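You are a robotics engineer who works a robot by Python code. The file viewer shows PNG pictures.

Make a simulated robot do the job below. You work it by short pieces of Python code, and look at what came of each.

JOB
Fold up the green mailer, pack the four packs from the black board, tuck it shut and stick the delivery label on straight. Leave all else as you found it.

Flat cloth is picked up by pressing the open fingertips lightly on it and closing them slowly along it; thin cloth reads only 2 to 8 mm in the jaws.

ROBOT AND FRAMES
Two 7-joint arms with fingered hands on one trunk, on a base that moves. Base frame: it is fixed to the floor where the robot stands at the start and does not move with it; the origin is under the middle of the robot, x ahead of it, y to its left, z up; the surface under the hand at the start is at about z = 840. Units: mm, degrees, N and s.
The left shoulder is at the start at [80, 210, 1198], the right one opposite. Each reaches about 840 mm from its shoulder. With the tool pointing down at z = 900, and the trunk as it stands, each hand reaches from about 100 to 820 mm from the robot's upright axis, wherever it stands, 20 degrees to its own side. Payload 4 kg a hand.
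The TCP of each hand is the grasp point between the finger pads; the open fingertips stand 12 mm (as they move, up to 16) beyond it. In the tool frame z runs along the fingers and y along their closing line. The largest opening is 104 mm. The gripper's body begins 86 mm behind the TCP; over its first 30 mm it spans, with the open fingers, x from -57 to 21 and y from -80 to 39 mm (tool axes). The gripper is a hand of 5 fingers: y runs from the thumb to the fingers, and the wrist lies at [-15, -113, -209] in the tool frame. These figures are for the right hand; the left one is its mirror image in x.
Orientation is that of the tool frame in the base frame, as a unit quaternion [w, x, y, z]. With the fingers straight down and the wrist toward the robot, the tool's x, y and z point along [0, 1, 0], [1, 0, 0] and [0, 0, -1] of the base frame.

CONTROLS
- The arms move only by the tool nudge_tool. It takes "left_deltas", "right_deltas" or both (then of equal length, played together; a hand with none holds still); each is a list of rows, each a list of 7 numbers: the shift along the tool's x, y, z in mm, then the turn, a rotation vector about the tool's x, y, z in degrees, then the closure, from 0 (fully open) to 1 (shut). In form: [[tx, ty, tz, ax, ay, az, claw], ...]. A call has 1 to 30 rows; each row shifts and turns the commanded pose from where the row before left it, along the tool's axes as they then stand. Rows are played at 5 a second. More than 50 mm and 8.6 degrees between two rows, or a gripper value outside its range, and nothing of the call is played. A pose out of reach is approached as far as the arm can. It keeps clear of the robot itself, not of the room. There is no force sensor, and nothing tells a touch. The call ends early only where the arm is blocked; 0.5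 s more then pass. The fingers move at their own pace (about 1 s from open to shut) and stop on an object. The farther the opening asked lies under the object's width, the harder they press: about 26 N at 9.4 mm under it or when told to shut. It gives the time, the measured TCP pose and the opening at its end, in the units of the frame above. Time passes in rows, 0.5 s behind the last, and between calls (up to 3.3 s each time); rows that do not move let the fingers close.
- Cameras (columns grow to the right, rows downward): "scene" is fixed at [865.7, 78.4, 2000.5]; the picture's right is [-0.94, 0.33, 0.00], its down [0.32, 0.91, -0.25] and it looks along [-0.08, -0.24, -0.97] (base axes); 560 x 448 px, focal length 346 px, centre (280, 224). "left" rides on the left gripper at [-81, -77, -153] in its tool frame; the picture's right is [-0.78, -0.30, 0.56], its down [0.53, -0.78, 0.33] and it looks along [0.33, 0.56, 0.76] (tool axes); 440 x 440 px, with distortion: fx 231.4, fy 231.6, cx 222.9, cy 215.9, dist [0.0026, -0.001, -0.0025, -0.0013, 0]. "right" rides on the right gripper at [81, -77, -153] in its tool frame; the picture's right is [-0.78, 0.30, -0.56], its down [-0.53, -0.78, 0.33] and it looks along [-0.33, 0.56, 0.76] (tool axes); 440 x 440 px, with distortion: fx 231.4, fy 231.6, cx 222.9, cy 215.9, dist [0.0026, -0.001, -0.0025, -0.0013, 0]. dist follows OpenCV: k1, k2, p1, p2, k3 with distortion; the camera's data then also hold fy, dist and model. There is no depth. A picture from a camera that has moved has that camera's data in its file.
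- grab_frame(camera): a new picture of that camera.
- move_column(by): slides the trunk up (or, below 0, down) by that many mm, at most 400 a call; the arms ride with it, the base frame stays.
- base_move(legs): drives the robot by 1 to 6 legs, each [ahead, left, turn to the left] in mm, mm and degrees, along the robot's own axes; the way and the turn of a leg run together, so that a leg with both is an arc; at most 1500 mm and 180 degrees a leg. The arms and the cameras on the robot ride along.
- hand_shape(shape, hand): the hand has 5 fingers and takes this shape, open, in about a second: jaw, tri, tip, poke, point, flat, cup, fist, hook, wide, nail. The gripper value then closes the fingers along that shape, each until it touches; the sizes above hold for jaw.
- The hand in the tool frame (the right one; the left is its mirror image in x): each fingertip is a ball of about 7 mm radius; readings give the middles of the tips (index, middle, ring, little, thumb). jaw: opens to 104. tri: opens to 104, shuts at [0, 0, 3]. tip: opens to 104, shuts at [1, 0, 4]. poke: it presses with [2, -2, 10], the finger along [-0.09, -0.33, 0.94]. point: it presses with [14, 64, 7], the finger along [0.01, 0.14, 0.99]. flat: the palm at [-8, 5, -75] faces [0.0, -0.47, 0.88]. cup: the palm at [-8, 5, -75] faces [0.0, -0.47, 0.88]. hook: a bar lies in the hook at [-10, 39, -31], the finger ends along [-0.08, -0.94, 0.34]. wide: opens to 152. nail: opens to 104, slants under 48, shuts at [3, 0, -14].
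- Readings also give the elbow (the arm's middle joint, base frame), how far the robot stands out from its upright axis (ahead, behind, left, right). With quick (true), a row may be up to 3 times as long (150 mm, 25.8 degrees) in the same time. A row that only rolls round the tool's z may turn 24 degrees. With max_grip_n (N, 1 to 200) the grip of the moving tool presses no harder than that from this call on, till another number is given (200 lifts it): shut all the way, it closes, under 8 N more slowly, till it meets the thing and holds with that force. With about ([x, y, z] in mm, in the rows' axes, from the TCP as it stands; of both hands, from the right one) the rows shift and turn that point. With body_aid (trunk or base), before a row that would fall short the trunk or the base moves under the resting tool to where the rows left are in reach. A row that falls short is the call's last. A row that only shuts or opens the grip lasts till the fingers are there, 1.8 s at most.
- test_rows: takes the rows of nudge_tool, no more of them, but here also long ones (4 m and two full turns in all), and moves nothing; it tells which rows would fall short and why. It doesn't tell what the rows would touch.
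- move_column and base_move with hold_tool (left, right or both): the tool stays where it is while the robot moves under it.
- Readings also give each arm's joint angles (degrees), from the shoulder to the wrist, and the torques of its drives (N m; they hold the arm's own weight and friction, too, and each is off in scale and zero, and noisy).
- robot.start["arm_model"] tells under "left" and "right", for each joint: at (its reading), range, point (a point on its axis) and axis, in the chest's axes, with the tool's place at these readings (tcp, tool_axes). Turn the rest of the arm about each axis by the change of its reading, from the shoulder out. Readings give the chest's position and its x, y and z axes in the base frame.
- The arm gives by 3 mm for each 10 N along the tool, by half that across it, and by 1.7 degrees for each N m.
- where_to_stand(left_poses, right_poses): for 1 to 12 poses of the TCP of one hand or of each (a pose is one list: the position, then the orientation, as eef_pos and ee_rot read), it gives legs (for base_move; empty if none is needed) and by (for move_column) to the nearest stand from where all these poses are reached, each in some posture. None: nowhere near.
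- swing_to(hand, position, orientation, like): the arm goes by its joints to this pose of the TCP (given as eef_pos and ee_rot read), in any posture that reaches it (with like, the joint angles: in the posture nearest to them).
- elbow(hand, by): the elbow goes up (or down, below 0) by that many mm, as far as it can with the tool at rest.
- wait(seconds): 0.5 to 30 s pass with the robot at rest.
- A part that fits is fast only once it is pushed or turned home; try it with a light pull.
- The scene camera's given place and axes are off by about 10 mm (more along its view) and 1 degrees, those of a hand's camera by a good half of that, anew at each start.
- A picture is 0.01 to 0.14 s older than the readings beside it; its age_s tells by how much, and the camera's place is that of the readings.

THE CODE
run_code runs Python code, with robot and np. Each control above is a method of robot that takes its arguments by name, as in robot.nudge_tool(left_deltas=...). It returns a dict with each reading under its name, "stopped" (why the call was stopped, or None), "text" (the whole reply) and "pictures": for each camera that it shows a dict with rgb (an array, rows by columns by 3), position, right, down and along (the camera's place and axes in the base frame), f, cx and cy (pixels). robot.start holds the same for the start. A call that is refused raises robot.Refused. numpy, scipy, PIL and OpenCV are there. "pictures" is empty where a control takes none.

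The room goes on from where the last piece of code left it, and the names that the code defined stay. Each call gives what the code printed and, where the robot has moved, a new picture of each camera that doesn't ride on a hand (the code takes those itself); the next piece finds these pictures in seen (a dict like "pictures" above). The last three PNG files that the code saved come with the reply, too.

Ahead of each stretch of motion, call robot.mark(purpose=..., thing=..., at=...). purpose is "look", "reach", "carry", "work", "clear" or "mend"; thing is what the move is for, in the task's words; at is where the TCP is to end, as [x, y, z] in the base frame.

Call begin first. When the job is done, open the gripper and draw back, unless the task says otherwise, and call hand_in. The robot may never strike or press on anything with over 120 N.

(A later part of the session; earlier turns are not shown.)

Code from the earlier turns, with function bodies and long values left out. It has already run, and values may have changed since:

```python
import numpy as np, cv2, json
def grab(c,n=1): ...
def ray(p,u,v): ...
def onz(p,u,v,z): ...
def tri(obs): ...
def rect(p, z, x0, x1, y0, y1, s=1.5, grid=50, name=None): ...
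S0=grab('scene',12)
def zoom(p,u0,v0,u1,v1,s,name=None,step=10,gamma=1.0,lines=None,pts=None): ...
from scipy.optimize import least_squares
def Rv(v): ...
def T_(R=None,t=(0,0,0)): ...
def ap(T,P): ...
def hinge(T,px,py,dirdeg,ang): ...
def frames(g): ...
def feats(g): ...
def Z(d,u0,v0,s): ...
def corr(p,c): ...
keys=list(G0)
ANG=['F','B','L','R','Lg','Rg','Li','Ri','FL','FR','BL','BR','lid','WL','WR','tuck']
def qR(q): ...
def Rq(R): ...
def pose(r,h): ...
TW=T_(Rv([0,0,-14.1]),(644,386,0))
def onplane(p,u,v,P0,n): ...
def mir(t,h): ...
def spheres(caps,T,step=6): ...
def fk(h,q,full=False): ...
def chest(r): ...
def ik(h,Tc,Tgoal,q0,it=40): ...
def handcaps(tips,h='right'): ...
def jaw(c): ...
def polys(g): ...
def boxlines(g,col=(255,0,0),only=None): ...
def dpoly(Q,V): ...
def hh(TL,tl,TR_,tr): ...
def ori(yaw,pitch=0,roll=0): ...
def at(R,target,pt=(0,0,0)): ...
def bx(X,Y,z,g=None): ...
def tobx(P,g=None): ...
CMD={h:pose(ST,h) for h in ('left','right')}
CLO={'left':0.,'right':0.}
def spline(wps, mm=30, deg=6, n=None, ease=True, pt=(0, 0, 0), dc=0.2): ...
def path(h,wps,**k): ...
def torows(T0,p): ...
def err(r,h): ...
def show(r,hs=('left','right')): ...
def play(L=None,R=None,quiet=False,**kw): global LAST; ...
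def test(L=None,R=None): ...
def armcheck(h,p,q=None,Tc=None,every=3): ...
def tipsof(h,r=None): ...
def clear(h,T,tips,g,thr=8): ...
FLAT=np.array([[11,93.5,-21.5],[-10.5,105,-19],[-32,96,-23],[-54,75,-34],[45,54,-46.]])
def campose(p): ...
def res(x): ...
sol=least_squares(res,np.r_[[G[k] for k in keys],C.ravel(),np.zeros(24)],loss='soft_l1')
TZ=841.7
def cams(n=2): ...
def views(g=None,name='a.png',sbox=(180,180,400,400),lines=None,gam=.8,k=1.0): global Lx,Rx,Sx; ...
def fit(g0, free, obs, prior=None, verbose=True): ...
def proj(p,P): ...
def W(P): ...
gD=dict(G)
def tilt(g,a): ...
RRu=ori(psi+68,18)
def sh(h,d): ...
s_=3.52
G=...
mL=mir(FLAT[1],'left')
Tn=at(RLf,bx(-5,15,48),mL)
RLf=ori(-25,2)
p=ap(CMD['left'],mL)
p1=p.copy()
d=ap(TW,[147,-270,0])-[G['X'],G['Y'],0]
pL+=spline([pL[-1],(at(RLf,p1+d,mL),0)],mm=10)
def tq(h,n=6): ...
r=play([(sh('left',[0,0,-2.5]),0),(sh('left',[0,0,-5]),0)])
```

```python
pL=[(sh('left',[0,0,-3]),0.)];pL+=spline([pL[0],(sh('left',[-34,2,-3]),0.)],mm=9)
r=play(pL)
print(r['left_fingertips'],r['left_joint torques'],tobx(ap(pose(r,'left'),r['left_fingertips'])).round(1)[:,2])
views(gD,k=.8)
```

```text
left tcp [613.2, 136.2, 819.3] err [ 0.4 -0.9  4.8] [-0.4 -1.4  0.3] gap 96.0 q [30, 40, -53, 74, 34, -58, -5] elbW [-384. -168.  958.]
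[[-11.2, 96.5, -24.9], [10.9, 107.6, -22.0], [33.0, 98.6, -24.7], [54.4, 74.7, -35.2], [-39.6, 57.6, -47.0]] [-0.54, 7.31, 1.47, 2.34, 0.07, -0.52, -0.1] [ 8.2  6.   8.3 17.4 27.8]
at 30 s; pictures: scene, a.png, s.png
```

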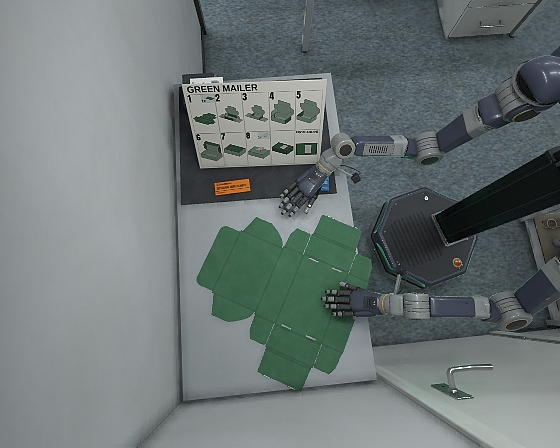

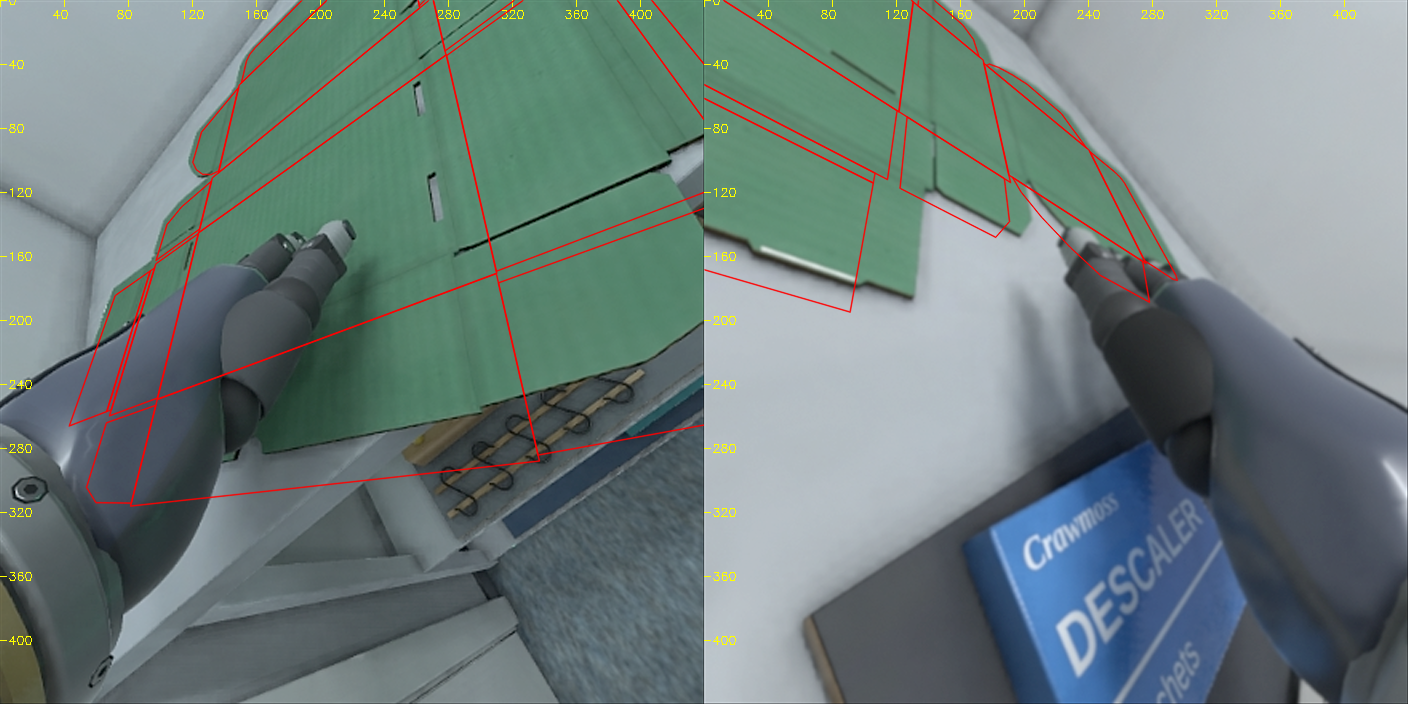

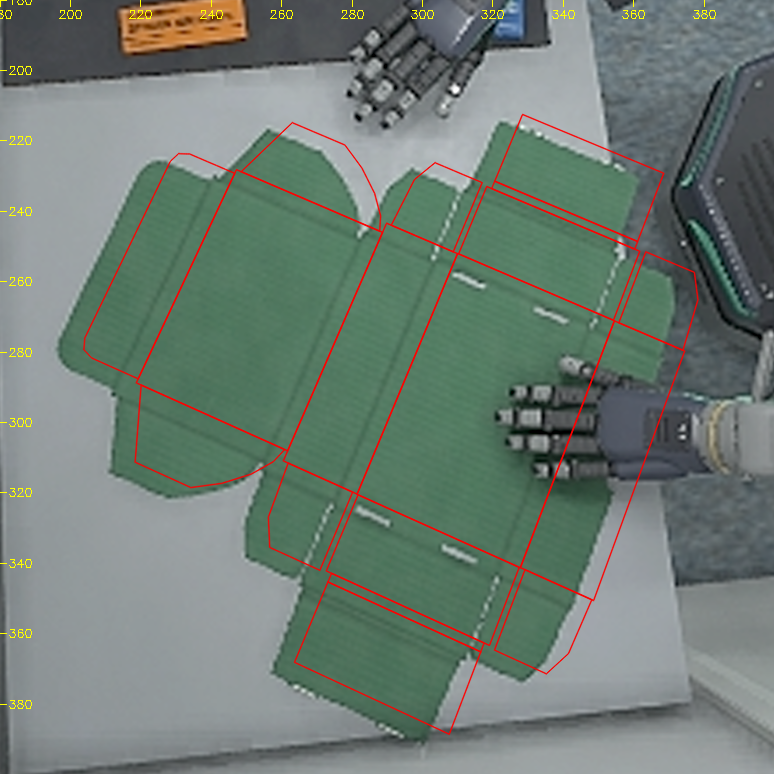

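```python
G=fit(G,['X','Y','psi'],[(Sx,Z(dict(w1R=(269,129),w1L=(110,472),ioBL=(272,673),ioBR=(501,122),ioFR=(639,177),e1FL=(524,682),slotBR=(469,281),slotFL=(459,554),slotBL=(373,517),slotFR=(550,316)),180,180,s_)),
 (Lx,Z(dict(slotBR=(420,100),slotFR=(436,197),cFR=(457,250)),0,0,1.6)),(Rx,Z(dict(ioBR=(209,297),e1BR=(316,235)),0,0,1.6))],prior=dict(X=100,Y=100))
print(W([G['X'],G['Y'],TZ]),G['psi']+14.1);psi=G['psi']
print('edge',[W(onz(Lx,u/1.6,v/1.6,TZ)) for u,v in ((392,433),(300,500),(150,604))])
f=feats(G);print({k:W(f[k])[0] for k in ('ioFR','e1FR','ftR')})
RLp=ori(-16,62);PP=bx(-124,-177,-1);print(W(PP))
hv=np.array([np.cos(np.radians(-16)),np.sin(np.radians(-16)),0])
T1=T_(ori(-24,12),CMD['left'][:3,3]+[-5,-8,60])
pL=path('left',[sh('left',[0,0,18]),T1],mm=22)
robot.mark(purpose='reach',thing='green mailer: pinch the overhanging ear',at=PP.round().tolist())
r=play(pL,quiet=True)
r=robot.hand_shape(shape='jaw',hand='left');CLO['left']=0.;LAST=r
Tpre=at(RLp,PP-hv*42+[0,0,0],(0,0,3))
pL=path('left',[(at(ori(-20,38),PP-hv*25+[0,40,62],(0,0,3)),0.4),(at(ori(-17,56),PP-hv*46+[0,6,22],(0,0,3)),0.6),(Tpre,0.62)],mm=24,deg=7)
print([clear('left',T,jaw(c),G,10) for T,c in pL]);armcheck('left',pL,every=5)
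if not any(v[1]<3 for T,c in pL for v in clear('left',T,jaw(c),G,10).values()):
    r=play(pL,max_grip_n=10);print(r['left_fingertips']);views(G,k=.8)
```

```text
X=743.3(0.4) Y=87.7(0.4) psi=-42.7(0.1) rms 0.74
[ 169.  -265.1  841.7] -28.592869345951556
edge [array([  -3.5, -265.9,  841.7]), array([ 4.000e-01, -2.141e+02,  8.417e+02]), array([  10.9, -105. ,  841.7])]
{'ioFR': np.float64(-26.5), 'e1FR': np.float64(-41.2), 'ftR': np.float64(-20.6)}
[ -24.6 -361.2  840.7]
[{}, {}, {}, {}, {}, {}, {}, {}, {}, {}]
0 [36, 34, -53, 90, 30, -58, -2] 0.0 elbW [-415. -176.  942.] wrW [-142. -223. 1057.]
5 [51, -17, -49, 112, 35, -33, -48] 0.1 elbW [-558. -391.  913.] wrW [-285. -291.  988.]
9 [51, -26, -43, 87, 127, -36, -148] 0.0 elbW [-576. -432.  933.] wrW [-307. -337.  840.]
left tcp [486.8, 53.5, 842.9] err [-2.5 -0.5  0.8] [-0.1  0.  -0.2] gap 39.6 q [38, -22, -37, 87, 139, -32, -155] elbW [-590. -402.  924.]
[[-6.0, 26.1, 3.8], [10.1, 26.8, 3.5], [27.3, 28.7, 0.0], [42.5, 30.0, -12.2], [-0.3, -28.0, 2.8]]
at 35 s; pictures: scene, a.png, s.png
```

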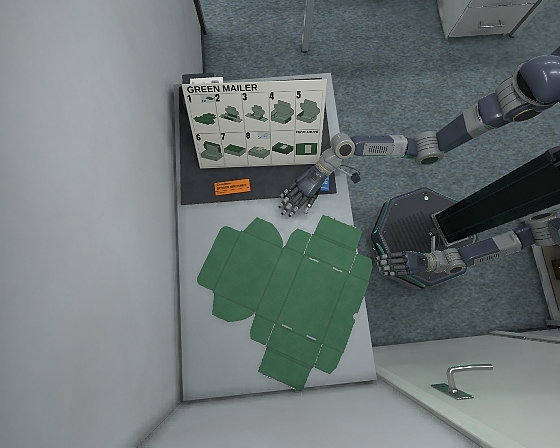

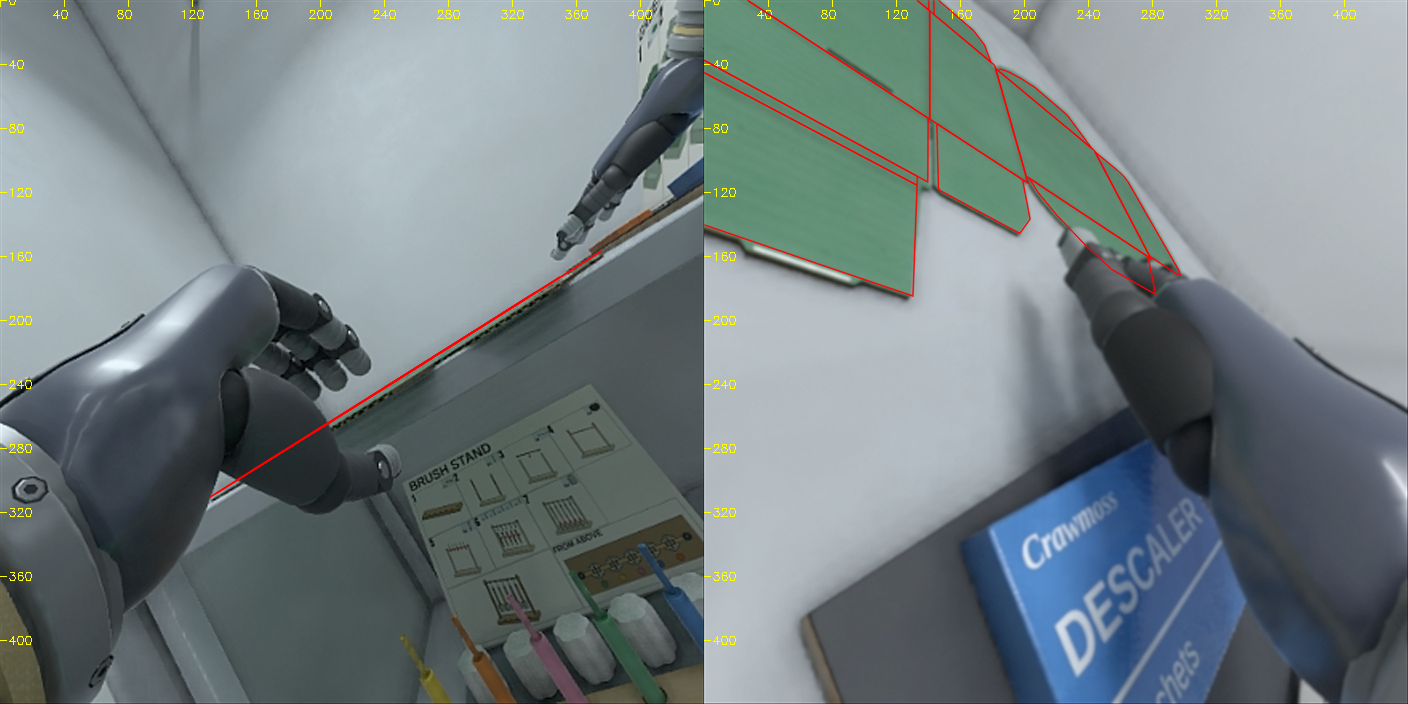

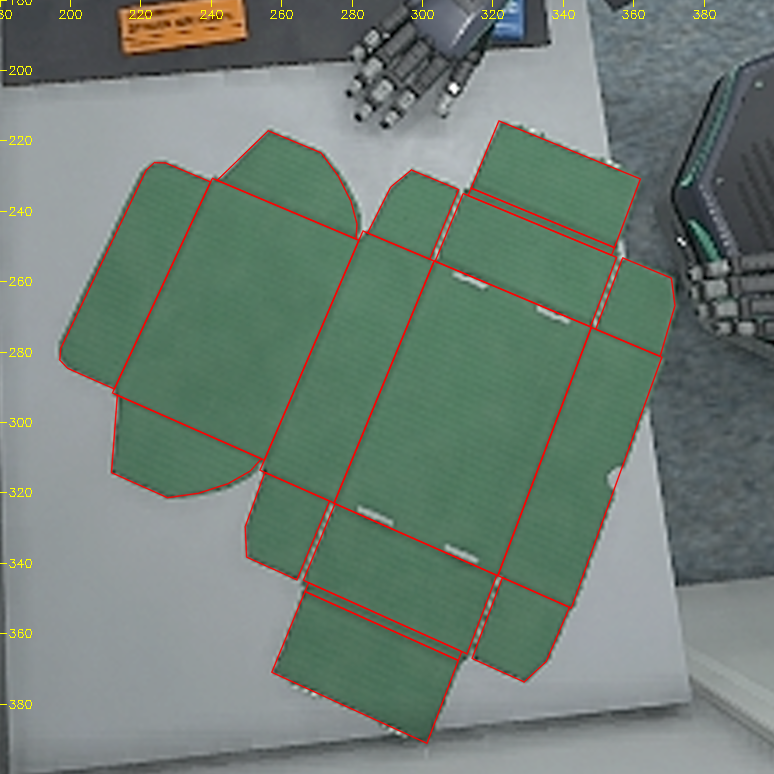

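```python
# recalibrate with the touched table height
def res2(x):
    g=dict(zip(keys,x[:len(keys)]));return np.r_[res(x),(g['Z']-841.9)/0.2]
sol=least_squares(res2,sol.x,loss='soft_l1');g_=dict(zip(keys,sol.x));C=sol.x[len(keys):len(keys)+18].reshape(3,6);CS,CL,CR=C.copy()
dX,dY=g_['X']-748.7,g_['Y']-91.9;print(dX,dY,C.round(2))
for k in keys:
    if k not in ANG+['X','Y','psi']: G[k]=g_[k]
G['X']+=dX;G['Y']+=dY;TZ=840.;Sc=corr(S0,CS)
PP=bx(-124,-177,0.5)
pL=path('left',[at(RLp,PP,(0,0,3))],mm=14)
pL+=[(pL[-1][0],0.85),(pL[-1][0],1.0)]
robot.mark(purpose='reach',thing='green mailer: pinch the overhanging ear',at=PP.round().tolist())
r=play(pL,max_grip_n=10);print(r['left_fingertips'])
uh=TW[:3,0]
Tup=at(ori(-16,54,3),PP-uh*10+[0,0,92],(0,0,3))
pL=path('left',[at(ori(-16,59,1),PP-uh*12+[0,0,30],(0,0,3)),Tup],mm=15);armcheck('left',pL,every=9)
robot.mark(purpose='work',thing='green mailer: lift its right side off the table',at=Tup[:3,3].round().tolist())
r=play(pL);views(G,k=.9)
```

```text
1.1796084682293895 0.614500117874698 [[ 0.25  4.91  5.7  -0.87  0.69  0.12]
 [-1.42  2.95 -2.61 -0.07  0.03  0.35]
 [ 3.64 -3.89 10.75  0.11  0.54 -0.1 ]]
left tcp [529.2, 42.6, 843.4] err [-1.6 -0.4  1.5] [ 0.1 -0.3 -0.3] gap 2.4 q [59, -18, -57, 81, 136, -31, -154] elbW [-553. -400.  921.]
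[[-6.5, 8.3, 3.5], [10.8, 9.3, 3.7], [27.3, 5.9, 0.7], [42.5, 6.3, -12.0], [0.2, -8.5, 3.2]]
0 [57, -18, -57, 83, 135, -28, -152] 0.0 elbW [-553. -401.  916.] wrW [-267. -337.  848.]
7 [-23, -8, 2, 106, 142, 9, -145] 0.2 elbW [-563. -300.  903.] wrW [-271. -339.  966.]
left tcp [519.2, 44.0, 934.5] err [-2.1 -1.3  0.2] [-0.2 -0.2 -0.1] gap 0.8 q [49, -19, -56, 106, 56, -12, -74] elbW [-568. -398.  918.]
at 42 s; pictures: scene, a.png, s.png
```

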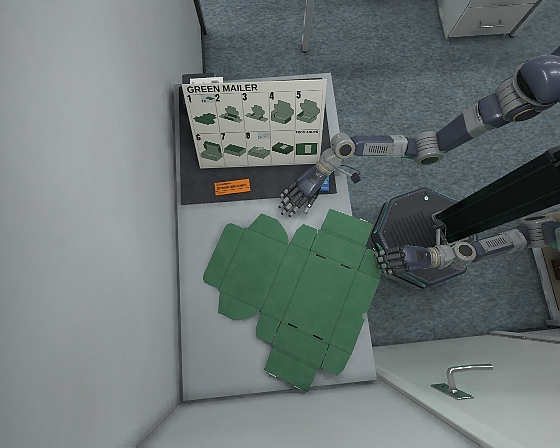

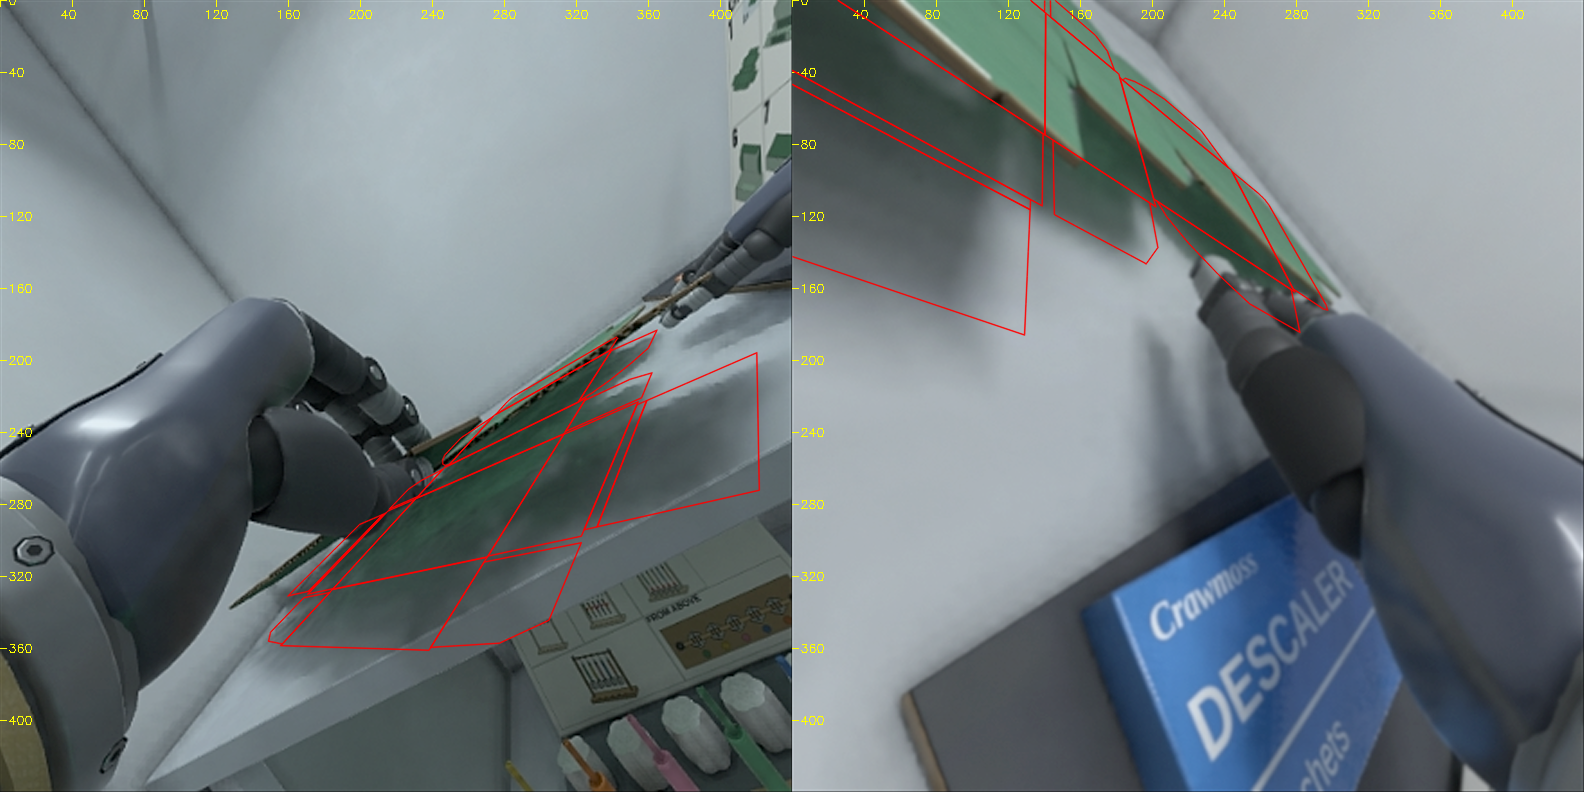

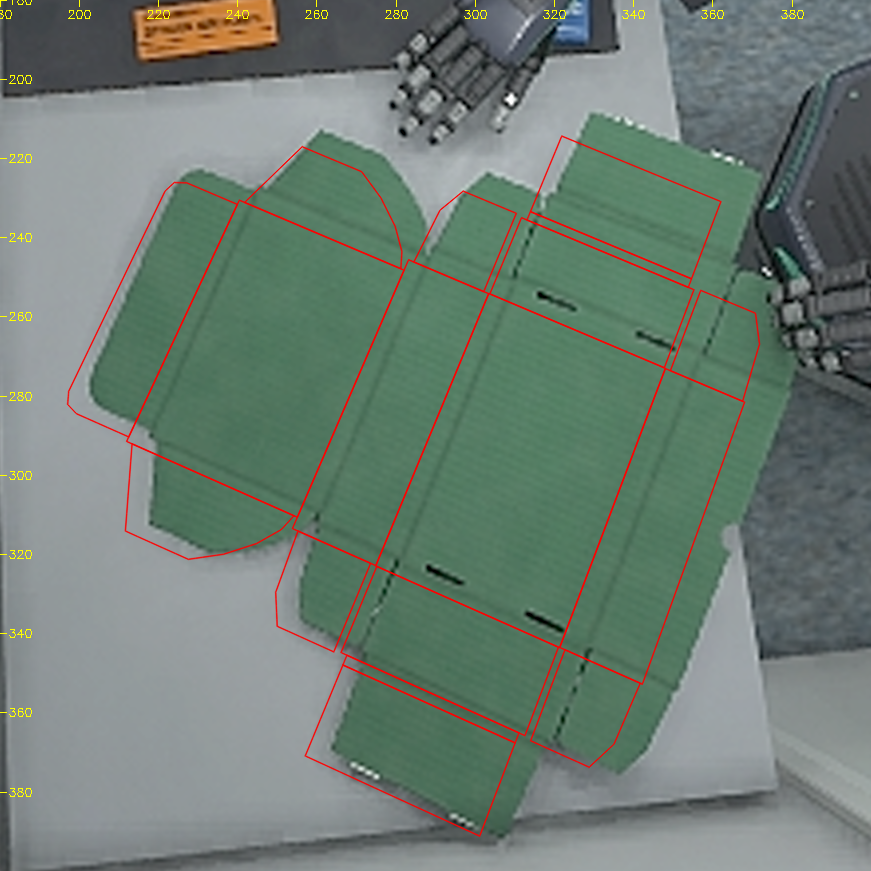

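```python
gT=fit(G,['X','Y','Z','psi','rx','ry','R','B','lid','F'],[(Rx,Z(dict(w1R=(515,287),w0R=(440,220),e1BR=(391,181),ioBR=(289,158)),0,0,1.8)),
 (Sx,Z(dict(w1R=(321,128),w1L=(148,523),ioBL=(331,750),ioBR=(592,112),ioFR=(761,174),e1FL=(619,775),slotBR=(556,300),slotFL=(544,622),slotBL=(445,575),slotFR=(655,340),ioFL=(502,842)),180,180,3.96))],prior=dict(R=3,B=3,lid=3,F=3))
f=feats(gT);print({k:tobx(f[k],gT).round().tolist() for k in ('w0R','w1R','e1BR','ioBR','e1FR','ioFL')},W([gT['X'],gT['Y'],TZ]))
for z in (14,18):
  for X,Y in ((195,-195),(208,-160),(212,-135)):
    T=at(RRu,bx(X,Y,z,gT),FLAT[0]);print(z,X,Y,clear('right',T,FLAT,gT,25),hh(CMD['left'],jaw(1),T,FLAT))
print(tobx(ap(CMD['right'],FLAT[0]),gT))
```

```text
X=727.6(0.7) Y=90.2(0.5) Z=890.2(2.8) psi=-42.9(0.1) rx=-5.2(0.7) ry=10.5(1.8) R=0.6(1.2) B=5.8(3.7) lid=0.9(2.9) F=0.1(2.9) rms 6.42
{'w0R': [221.0, -175.0, 41.0], 'w1R': [277.0, -175.0, 37.0], 'e1BR': [134.0, -194.0, 49.0], 'ioBR': [75.0, -273.0, 63.0], 'e1FR': [-130.0, -193.0, 92.0], 'ioFL': [-75.0, 274.0, 39.0]} [ 153.1 -266.5  840. ]
14 195 -195 {'WR': ('f1c', 21.3), 'table': ('f0c', 7.0), 'sheet': ('wr', 39.7)} ('f0b', 'cam', 217)
14 208 -160 {'WR': ('f1b', 8.4), 'BR': ('tc', 20.6), 'table': ('f0c', 7.0)} ('f0c', 'cam', 201)
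14 212 -135 {'lid': ('f1c', 19.5), 'Ri': ('cam', 21.0), 'WR': ('f0b', 0.6), 'BR': ('tc', 17.3), 'table': ('f0c', 7.0)} ('f0c', 'cam', 188)
18 195 -195 {'WR': ('f1c', 18.2), 'table': ('f0c', 11.0)} ('f0b', 'cam', 217)
18 208 -160 {'WR': ('f1b', 4.5), 'BR': ('tc', 18.1), 'table': ('f0c', 11.0)} ('f0c', 'cam', 201)
18 212 -135 {'lid': ('f1c', 17.3), 'Ri': ('cam', 23.7), 'WR': ('f0b', -3.1), 'BR': ('tc', 14.7), 'table': ('f0c', 11.0)} ('f0c', 'cam', 188)
[ 185.54369232 -211.69454442   27.7       ]
at 42 s; pictures: none, as the robot has not moved
```

```python
gT=fit(gT,['X','Y','Z','psi','rx','ry','R','B','lid','F'],[(Rx,Z(dict(w1R=(515,287),e1BR=(391,181),ioBR=(289,158)),0,0,1.8)),
 (Sx,Z(dict(w1R=(321,128),w1L=(148,523),ioBL=(331,750),ioBR=(592,112),ioFR=(761,174),e1FL=(619,775),slotBR=(556,300),slotFL=(544,622),slotBL=(445,575),slotFR=(655,340),ioFL=(502,842)),180,180,3.96))],prior=dict(R=3,B=3,lid=3,F=3))
f=feats(gT);print({k:tobx(f[k],gT).round().tolist() for k in ('w0R','w1R','e1BR','ioBR','e1FR','ioFL','w1L')})
zoom(Rx,40,0,340,200,4,'a.png',gamma=.7,lines=boxlines(gT))
```

```text
X=727.5(0.7) Y=89.9(0.5) Z=890.8(2.7) psi=-43.0(0.1) rx=-5.2(0.6) ry=11.3(1.6) R=0.9(1.0) B=7.4(2.7) lid=0.8(2.6) F=0.1(2.9) rms 2.84
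{'w0R': [221.0, -175.0, 42.0], 'w1R': [277.0, -175.0, 39.0], 'e1BR': [134.0, -194.0, 49.0], 'ioBR': [75.0, -273.0, 63.0], 'e1FR': [-130.0, -193.0, 95.0], 'ioFL': [-75.0, 274.0, 41.0], 'w1L': [274.0, 175.0, 8.0]}
at 42 s; pictures: a.png
```

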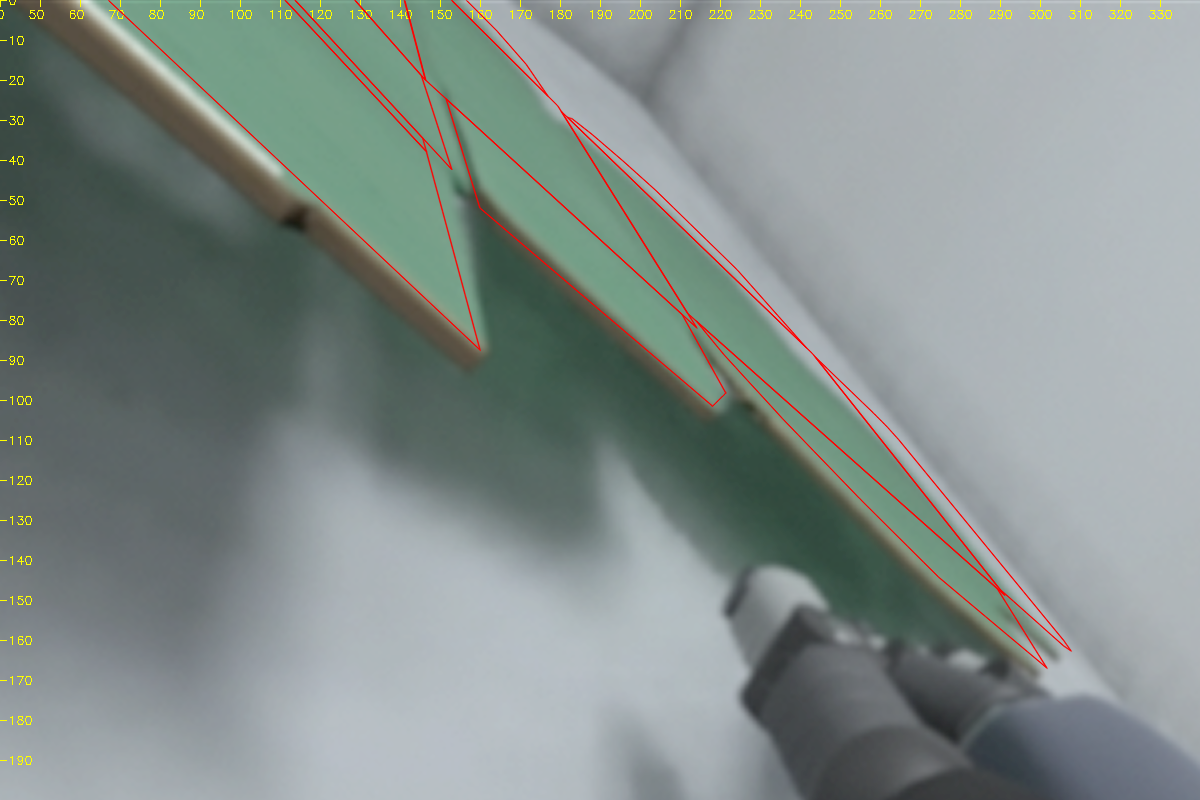

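```python
psi=gT['psi'];RRu=ori(psi+69,21)
pR=path('right',[at(RRu,bx(198,-190,13,gT),FLAT[0]),at(RRu,bx(212,-133,12.5,gT),FLAT[0])],mm=14,pt=FLAT[0])
print([clear('right',T,FLAT,gT,6) for T,c in pR])
robot.mark(purpose='reach',thing='green mailer: under the lid wing',at=pR[-1][0][:3,3].round().tolist())
r=play(R=pR)
Tdn=at(ori(-16,52,2),PP-uh*16+[0,0,26],(0,0,3))
pL=path('left',[Tdn],mm=14);armcheck('left',pL,every=9)
robot.mark(purpose='carry',thing='green mailer: lower the blank',at=Tdn[:3,3].round().tolist())
r=play(pL);views(gT,k=.8)
```

```text
[{'sheet': ('wr', 39.1)}, {'sheet': ('wr', 34.0)}, {'sheet': ('wr', 29.8)}, {'table': ('f0c', 5.9), 'sheet': ('wr', 29.9)}, {'table': ('f0c', 5.7), 'sheet': ('wr', 33.1)}, {'table': ('f0c', 5.6), 'sheet': ('wr', 38.5)}, {'table': ('f0c', 5.5)}, {'table': ('f0c', 5.5)}, {'WR': ('f0b', 4.6), 'table': ('f0c', 5.5)}]
right tcp [724.5, -198.4, 800.3] err [-0.9 -1.6  1.4] [-0.3  0.1 -0.2] gap 0.3 q [8, 44, 4, 40, 45, -43, -60] elbW [-210. -695.  970.]
0 [50, -18, -57, 105, 56, -12, -73] 0.3 elbW [-564. -395.  916.] wrW [-272. -339.  961.]
6 [34, -15, -43, 97, 106, -7, -118] 0.2 elbW [-575. -368.  912.] wrW [-276. -339.  909.]
left tcp [513.0, 46.9, 868.9] err [-2.5  0.1  0.6] [ 0.1 -0.8 -0.2] gap 1.6 q [37, -17, -44, 97, 108, -10, -122] elbW [-578. -375.  916.]
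at 48 s; pictures: scene, a.png, s.png
```

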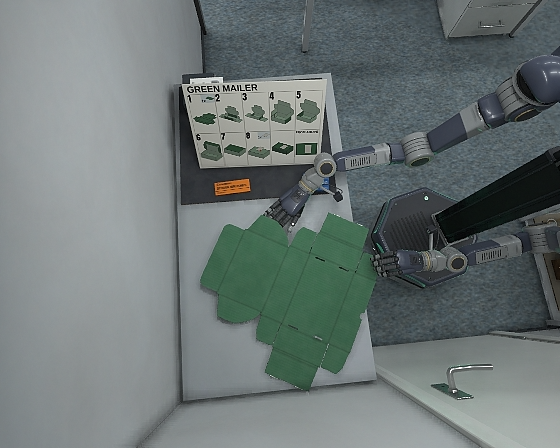

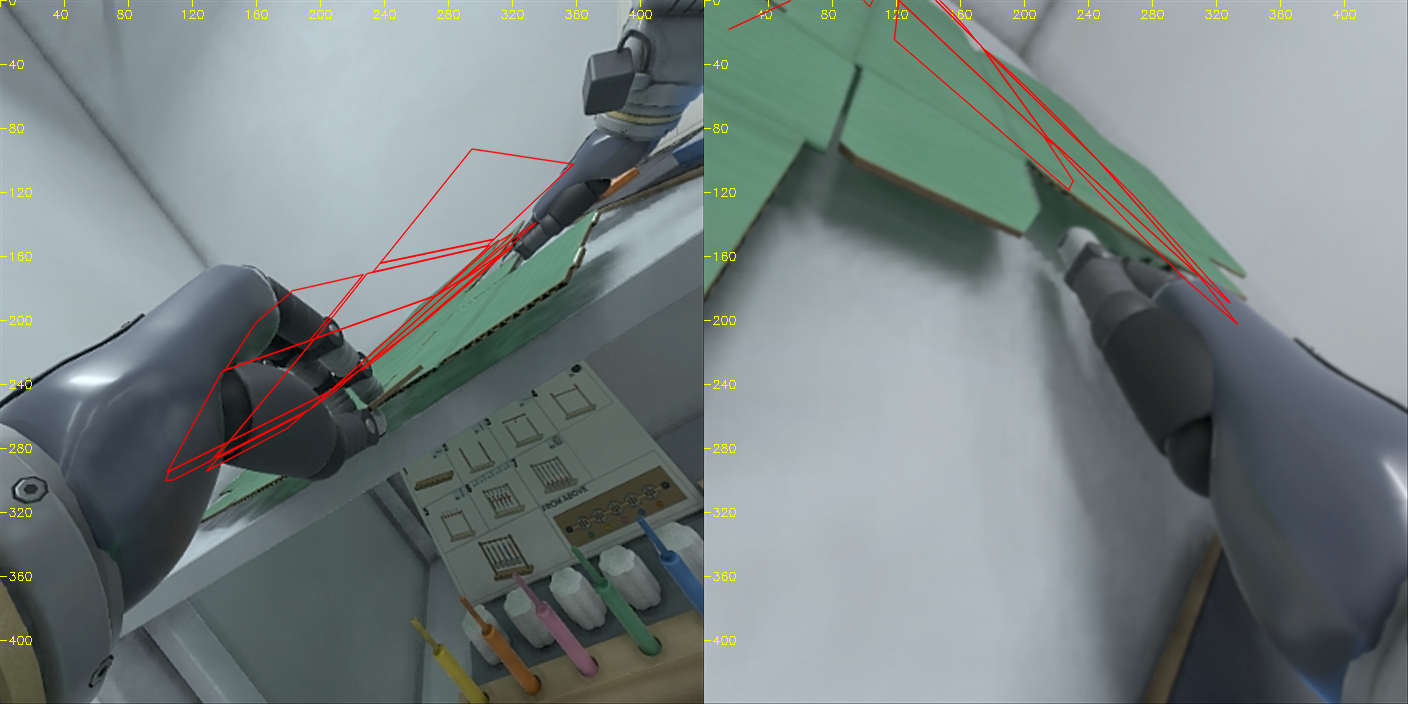

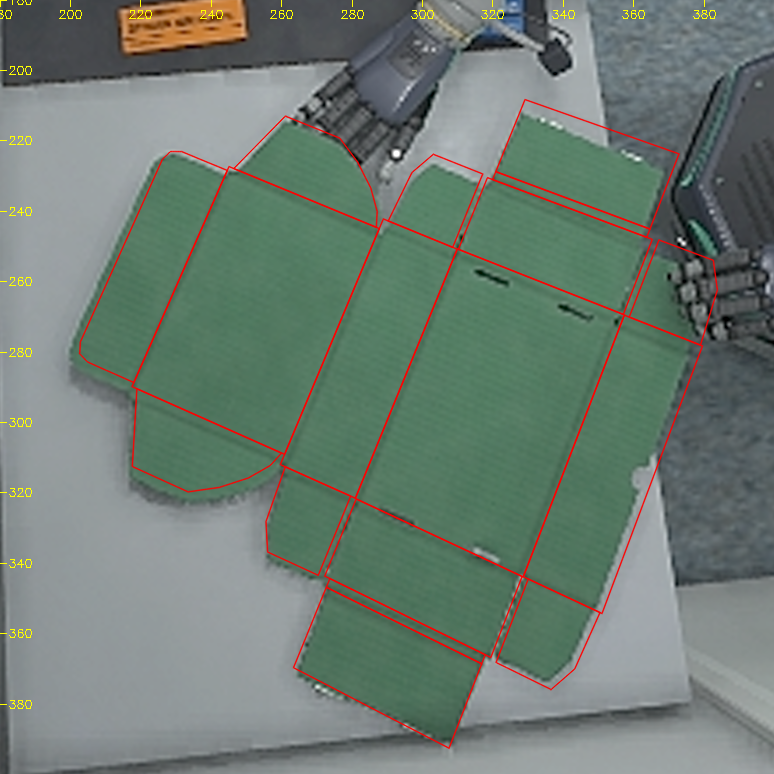

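```python
G.update(X=gT['X']-3,Y=gT['Y']+1,psi=gT['psi']);psi=G['psi']
RLh=ori(-24,28);SH1=np.array([[7.4,5.2,5.5],[-11.3,2.9,2.8],[-27.3,3.7,0],[-43,5,-11.5],[0,-2,1.]]);th1=mir(SH1[4],'left')
Th=at(RLh,bx(-30,5,9),th1)
for a in (120,135,145): print(a,clear('left',Th,SH1,dict(G,B=a),60))
T0=CMD['left']
pL=[(sh('left',[0,0,-4]),0.8),(sh('left',[0,0,-8]),0.6)]
pL+=spline([pL[-1],(sh('left',-hv*32+[0,0,-2]),0.6),(at(ori(-18,46),PP-hv*45+[0,0,75],(0,0,3)),0.65),(at(ori(-22,34),bx(-85,-70,75),th1),0.9),(at(RLh,bx(-30,5,42),th1),1.0)],mm=24)
armcheck('left',pL,every=5)
print([clear('left',T,jaw(c),tilt(G,3),6) for T,c in pL])
robot.mark(purpose='reach',thing='green mailer: hold its base down',at=Th[:3,3].round().tolist())
r=play(pL,max_grip_n=20);print(r['left_joint torques'],r['left_fingertips']);views(G,k=.8)
```

```text
120 {'base': ('f0c', -0.5), 'F': ('ta', 29.8), 'B': ('f0a', 53.9), 'lid': ('palm', 47.2), 'table': ('f0c', 1.4)}
135 {'base': ('f0c', -0.5), 'F': ('ta', 29.8), 'B': ('f0a', 38.1), 'lid': ('palm', 8.6), 'tuck': ('fl', 49.9), 'table': ('f0c', 1.4)}
145 {'base': ('f0c', -0.5), 'F': ('ta', 29.8), 'B': ('f0b', 28.8), 'lid': ('palm', -18.3), 'tuck': ('wr', 7.3), 'WL': ('palm', 56.9), 'WR': ('cam', 25.5), 'table': ('f0c', 1.4)}
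0 [37, -16, -45, 96, 108, -9, -122] 0.2 elbW [-575. -374.  914.] wrW [-276. -339.  904.]
5 [46, -24, -48, 112, 43, -23, -61] 0.0 elbW [-584. -417.  929.] wrW [-300. -330.  976.]
10 [49, 23, -69, 98, 17, -33, 6] 0.3 elbW [-471. -201.  920.] wrW [-193. -259. 1019.]
15 [34, 49, -67, 68, 42, -26, 3] 0.1 elbW [-368. -132.  998.] wrW [ -76. -203. 1018.]
16 [32, 51, -68, 64, 46, -24, 1] 0.0 elbW [-358. -131. 1006.] wrW [ -65. -199. 1015.]
[{'FR': ('tb', 1.9)}, {'FR': ('f0c', 5.8)}, {}, {}, {}, {}, {}, {}, {}, {}, {}, {}, {}, {}, {}, {}, {}]
left tcp [706.9, 112.7, 884.7] err [-0.2 -1.7  0.9] [-0.1 -0.3 -0.1] gap 0.0 q [32, 49, -65, 66, 43, -26, 0] elbW [-363. -135.  998.]
[-0.82, 11.85, 6.2, 4.2, -0.06, 0.81, 0.0] [[-8.6, 3.8, 3.7], [11.8, 2.1, 2.8], [28.6, 4.4, -0.1], [43.5, 6.8, -11.8], [-0.1, 1.5, 0.3]]
at 53 s; pictures: scene, a.png, s.png
```

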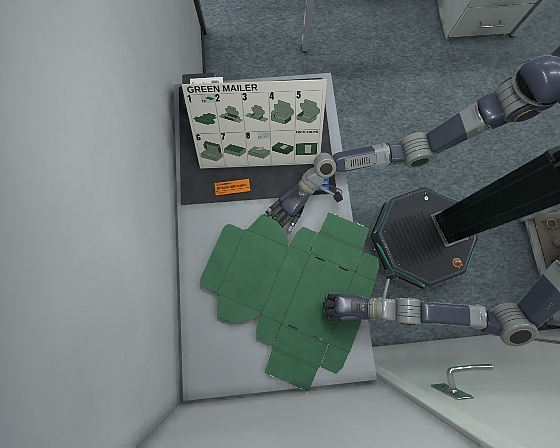

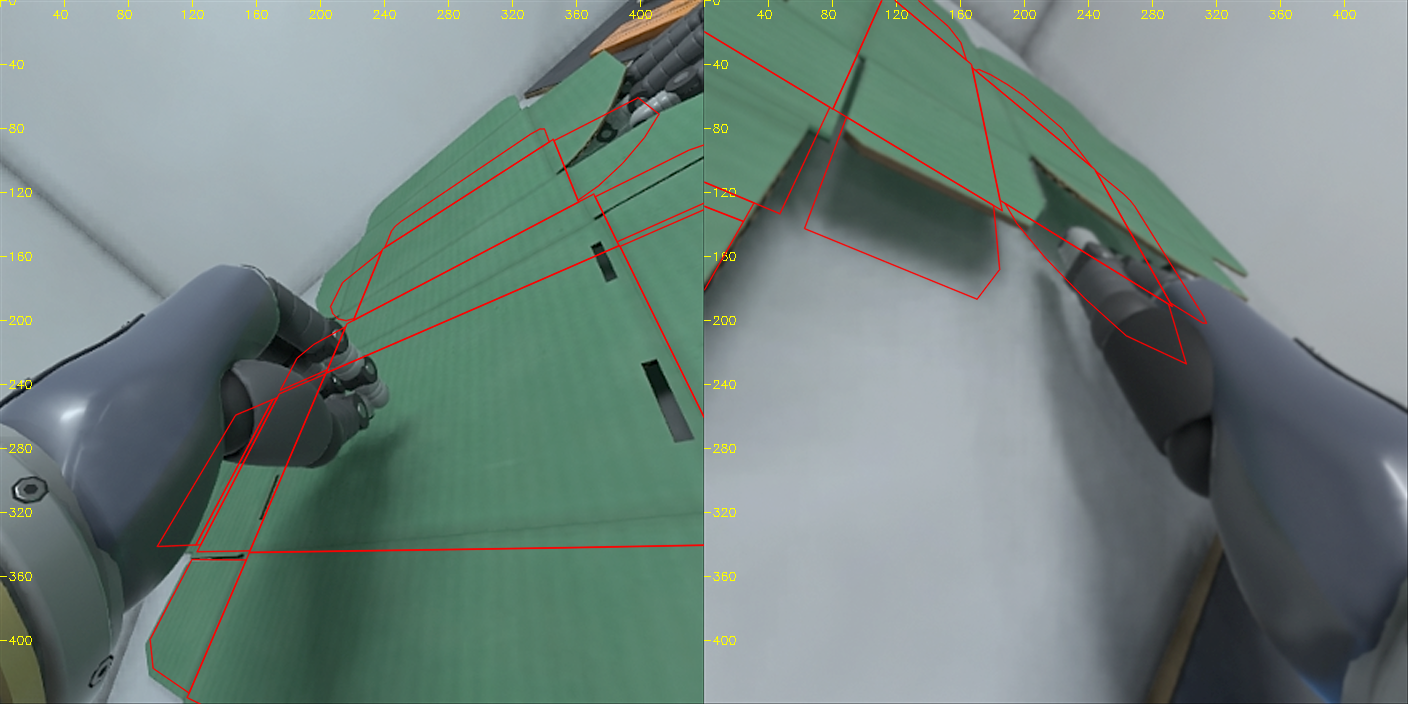

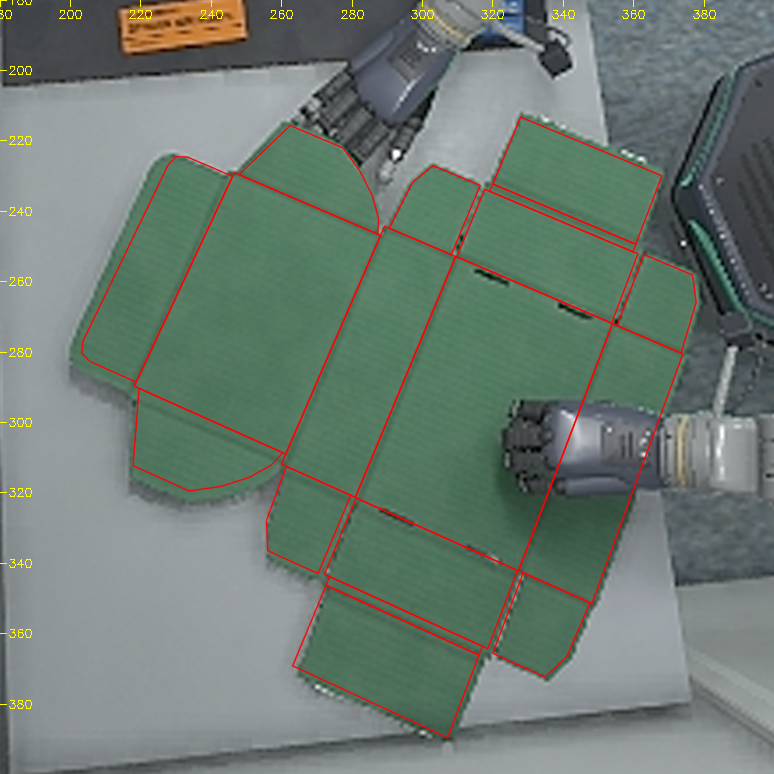

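```python
SH1=np.array([[8.6,3.8,3.7],[-11.8,2.1,2.8],[-28.6,4.4,0],[-43.5,6.8,-11.8],[0,1.5,.3]])
def dist(h,T,tips,g,panels):
    P,Rr,N=spheres(handcaps(tips,h),T);F=frames(g);Pl=polys(g);best=(1e9,None,None)
    for k in panels:
        d=dpoly(ap(np.linalg.inv(F[k]),P),Pl[k])-Rr;i=d.argmin()
        if d[i]<best[0]: best=(d[i],k,N[i])
    return best
def touch(h,T,tips,g,panels,n,back=45):
    # slide along n from outside until the hand touches the panels
    n=np.asarray(n,float);s=-back
    for i in range(60):
        d,k,nm=dist(h,T_(None,n*s)@T,tips,g,panels)
        if d<0.3: break
        s+=max(d*0.9,0.2)
    return T_(None,n*s)@T,k,nm,round(s,1)
def lidpose(th,r,Y,yaw,pitch):
    g=dict(G,B=th);F=frames(g)['B'];n=F[:3,2]
    T=at(ori(G['psi']+yaw,pitch),ap(F,[r,Y,-9]),FLAT[0])
    T,k,nm,s=touch('right',T,FLAT,g,['B','lid','WR'],n,back=25 if th<40 else 45)
    print(th,k,nm,s,clear('right',T,FLAT,g,10),hh(Th,SH1,T,FLAT));return T
Th=T_(RLh,bx(-29,6,5))
wp=[lidpose(*a) for a in ((25,130,-132,72,17),(45,116,-126,82,10),(70,102,-118,96,4),(95,93,-113,106,0))]
pR=path('right',wp,mm=14,deg=5,pt=FLAT[0]);armcheck('right',pR,every=5)
pL=path('left',[Th],mm=12)
robot.mark(purpose='work',thing='green mailer: hold the base, raise the back wall',at=wp[-1][:3,3].round().tolist())
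r=play(pL);print(r['left_joint torques'],r['left_fingertips'])
```

```text
25 WR f0b -24.3 {'WR': ('f0b', 0.2)} ('f0b', 'tc', 232)
45 WR f0a -26.6 {'WR': ('f0a', 0.1)} ('f0a', 'tc', 220)
70 WR tc -34.9 {'WR': ('tc', 0.1)} ('f0a', 'f0c', 198)
95 WR tc -20.8 {'WR': ('tc', 0.2)} ('f0a', 'f0c', 156)
0 [8, 45, 3, 39, 44, -44, -60] 0.2 elbW [-204. -694.  974.] wrW [  96. -675.  963.]
5 [10, 57, -2, 36, 39, -64, -58] 0.0 elbW [-161. -699. 1019.] wrW [ 136. -672. 1053.]
10 [8, 70, -5, 22, 40, -76, -68] 0.2 elbW [-127. -687. 1080.] wrW [ 168. -642. 1112.]
13 [6, 71, -6, 25, 40, -80, -68] 0.0 elbW [-128. -679. 1080.] wrW [ 164. -622. 1125.]
left tcp [706.6, 114.9, 851.4] err [-0.8 -0.1  6.4] [-0.1 -0.8 -0. ] gap 0.0 q [32, 48, -68, 61, 47, -19, -3] elbW [-365. -139.  992.]
[-1.01, 8.14, 2.14, 0.76, -0.17, -0.41, -0.05] [[-8.6, 3.8, 3.7], [10.6, 3.5, 2.1], [28.6, 4.4, -0.1], [43.5, 6.8, -11.8], [0.3, 2.9, 0.3]]
at 55 s; pictures: scene
```

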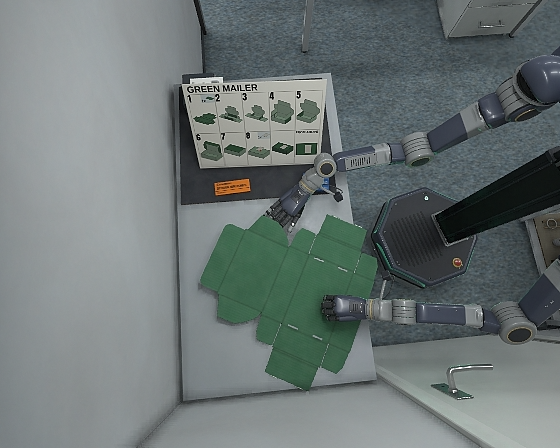

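```python
wp=[lidpose(*a) for a in ((25,130,-132,72,18),(45,116,-126,80,14),(70,104,-116,92,10),(95,98,-108,104,7))]
pR=path('right',wp,mm=12,deg=4,pt=FLAT[0]);armcheck('right',pR,every=5)
pL=[(sh('left',[0,0,-3]),1.)]
r=play(pL,pR);print(r['left_joint torques'],r['right_joint torques'],r['right_fingertips']);views(dict(G,B=95),k=.9)
```

```text
25 WR f0b -23.3 {'WR': ('f0b', 0.1)} ('f0b', 'tc', 231)
45 WR f0a -24.8 {'WR': ('f0a', 0.3)} ('f0a', 'tc', 217)
70 WR tc -35.9 {'WR': ('tc', 0.1)} ('f0a', 'f0c', 198)
95 WR tc -22.2 {'WR': ('tc', 0.2)} ('f0a', 'f0c', 155)
0 [8, 45, 4, 39, 45, -43, -60] 0.2 elbW [-204. -695.  974.] wrW [  95. -675.  961.]
5 [10, 52, 0, 41, 41, -60, -57] 0.0 elbW [-180. -699.  998.] wrW [ 118. -675. 1033.]
10 [9, 64, -3, 30, 44, -72, -66] 0.2 elbW [-144. -694. 1047.] wrW [ 152. -658. 1086.]
14 [7, 66, -4, 29, 44, -77, -69] 0.0 elbW [-139. -686. 1057.] wrW [ 154. -638. 1103.]
left tcp [706.6, 114.8, 851.1] err [-0.8 -0.2  9.1] [-0.1 -1.   0.1] gap 0.0 q [32, 48, -69, 60, 47, -19, -3] elbW [-367. -141.  996.]
right tcp [690.6, -147.9, 912.3] err [-1.4 -5.5  2.7] [-0.  -0.5 -0.3] gap 96.0 q [8, 64, -4, 33, 44, -79, -68] elbW [-141. -686. 1051.]
[-1.23, 6.77, 0.17, 0.35, 0.06, -0.82, -0.05] [-4.08, 16.96, 0.76, 6.74, 1.99, 0.48, 0.01] [[10.9, 97.0, -25.7], [-10.2, 106.2, -19.3], [-32.0, 97.1, -24.3], [-54.5, 76.0, -35.9], [41.6, 55.6, -47.5]]
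at 58 s; pictures: scene, a.png, s.png
```

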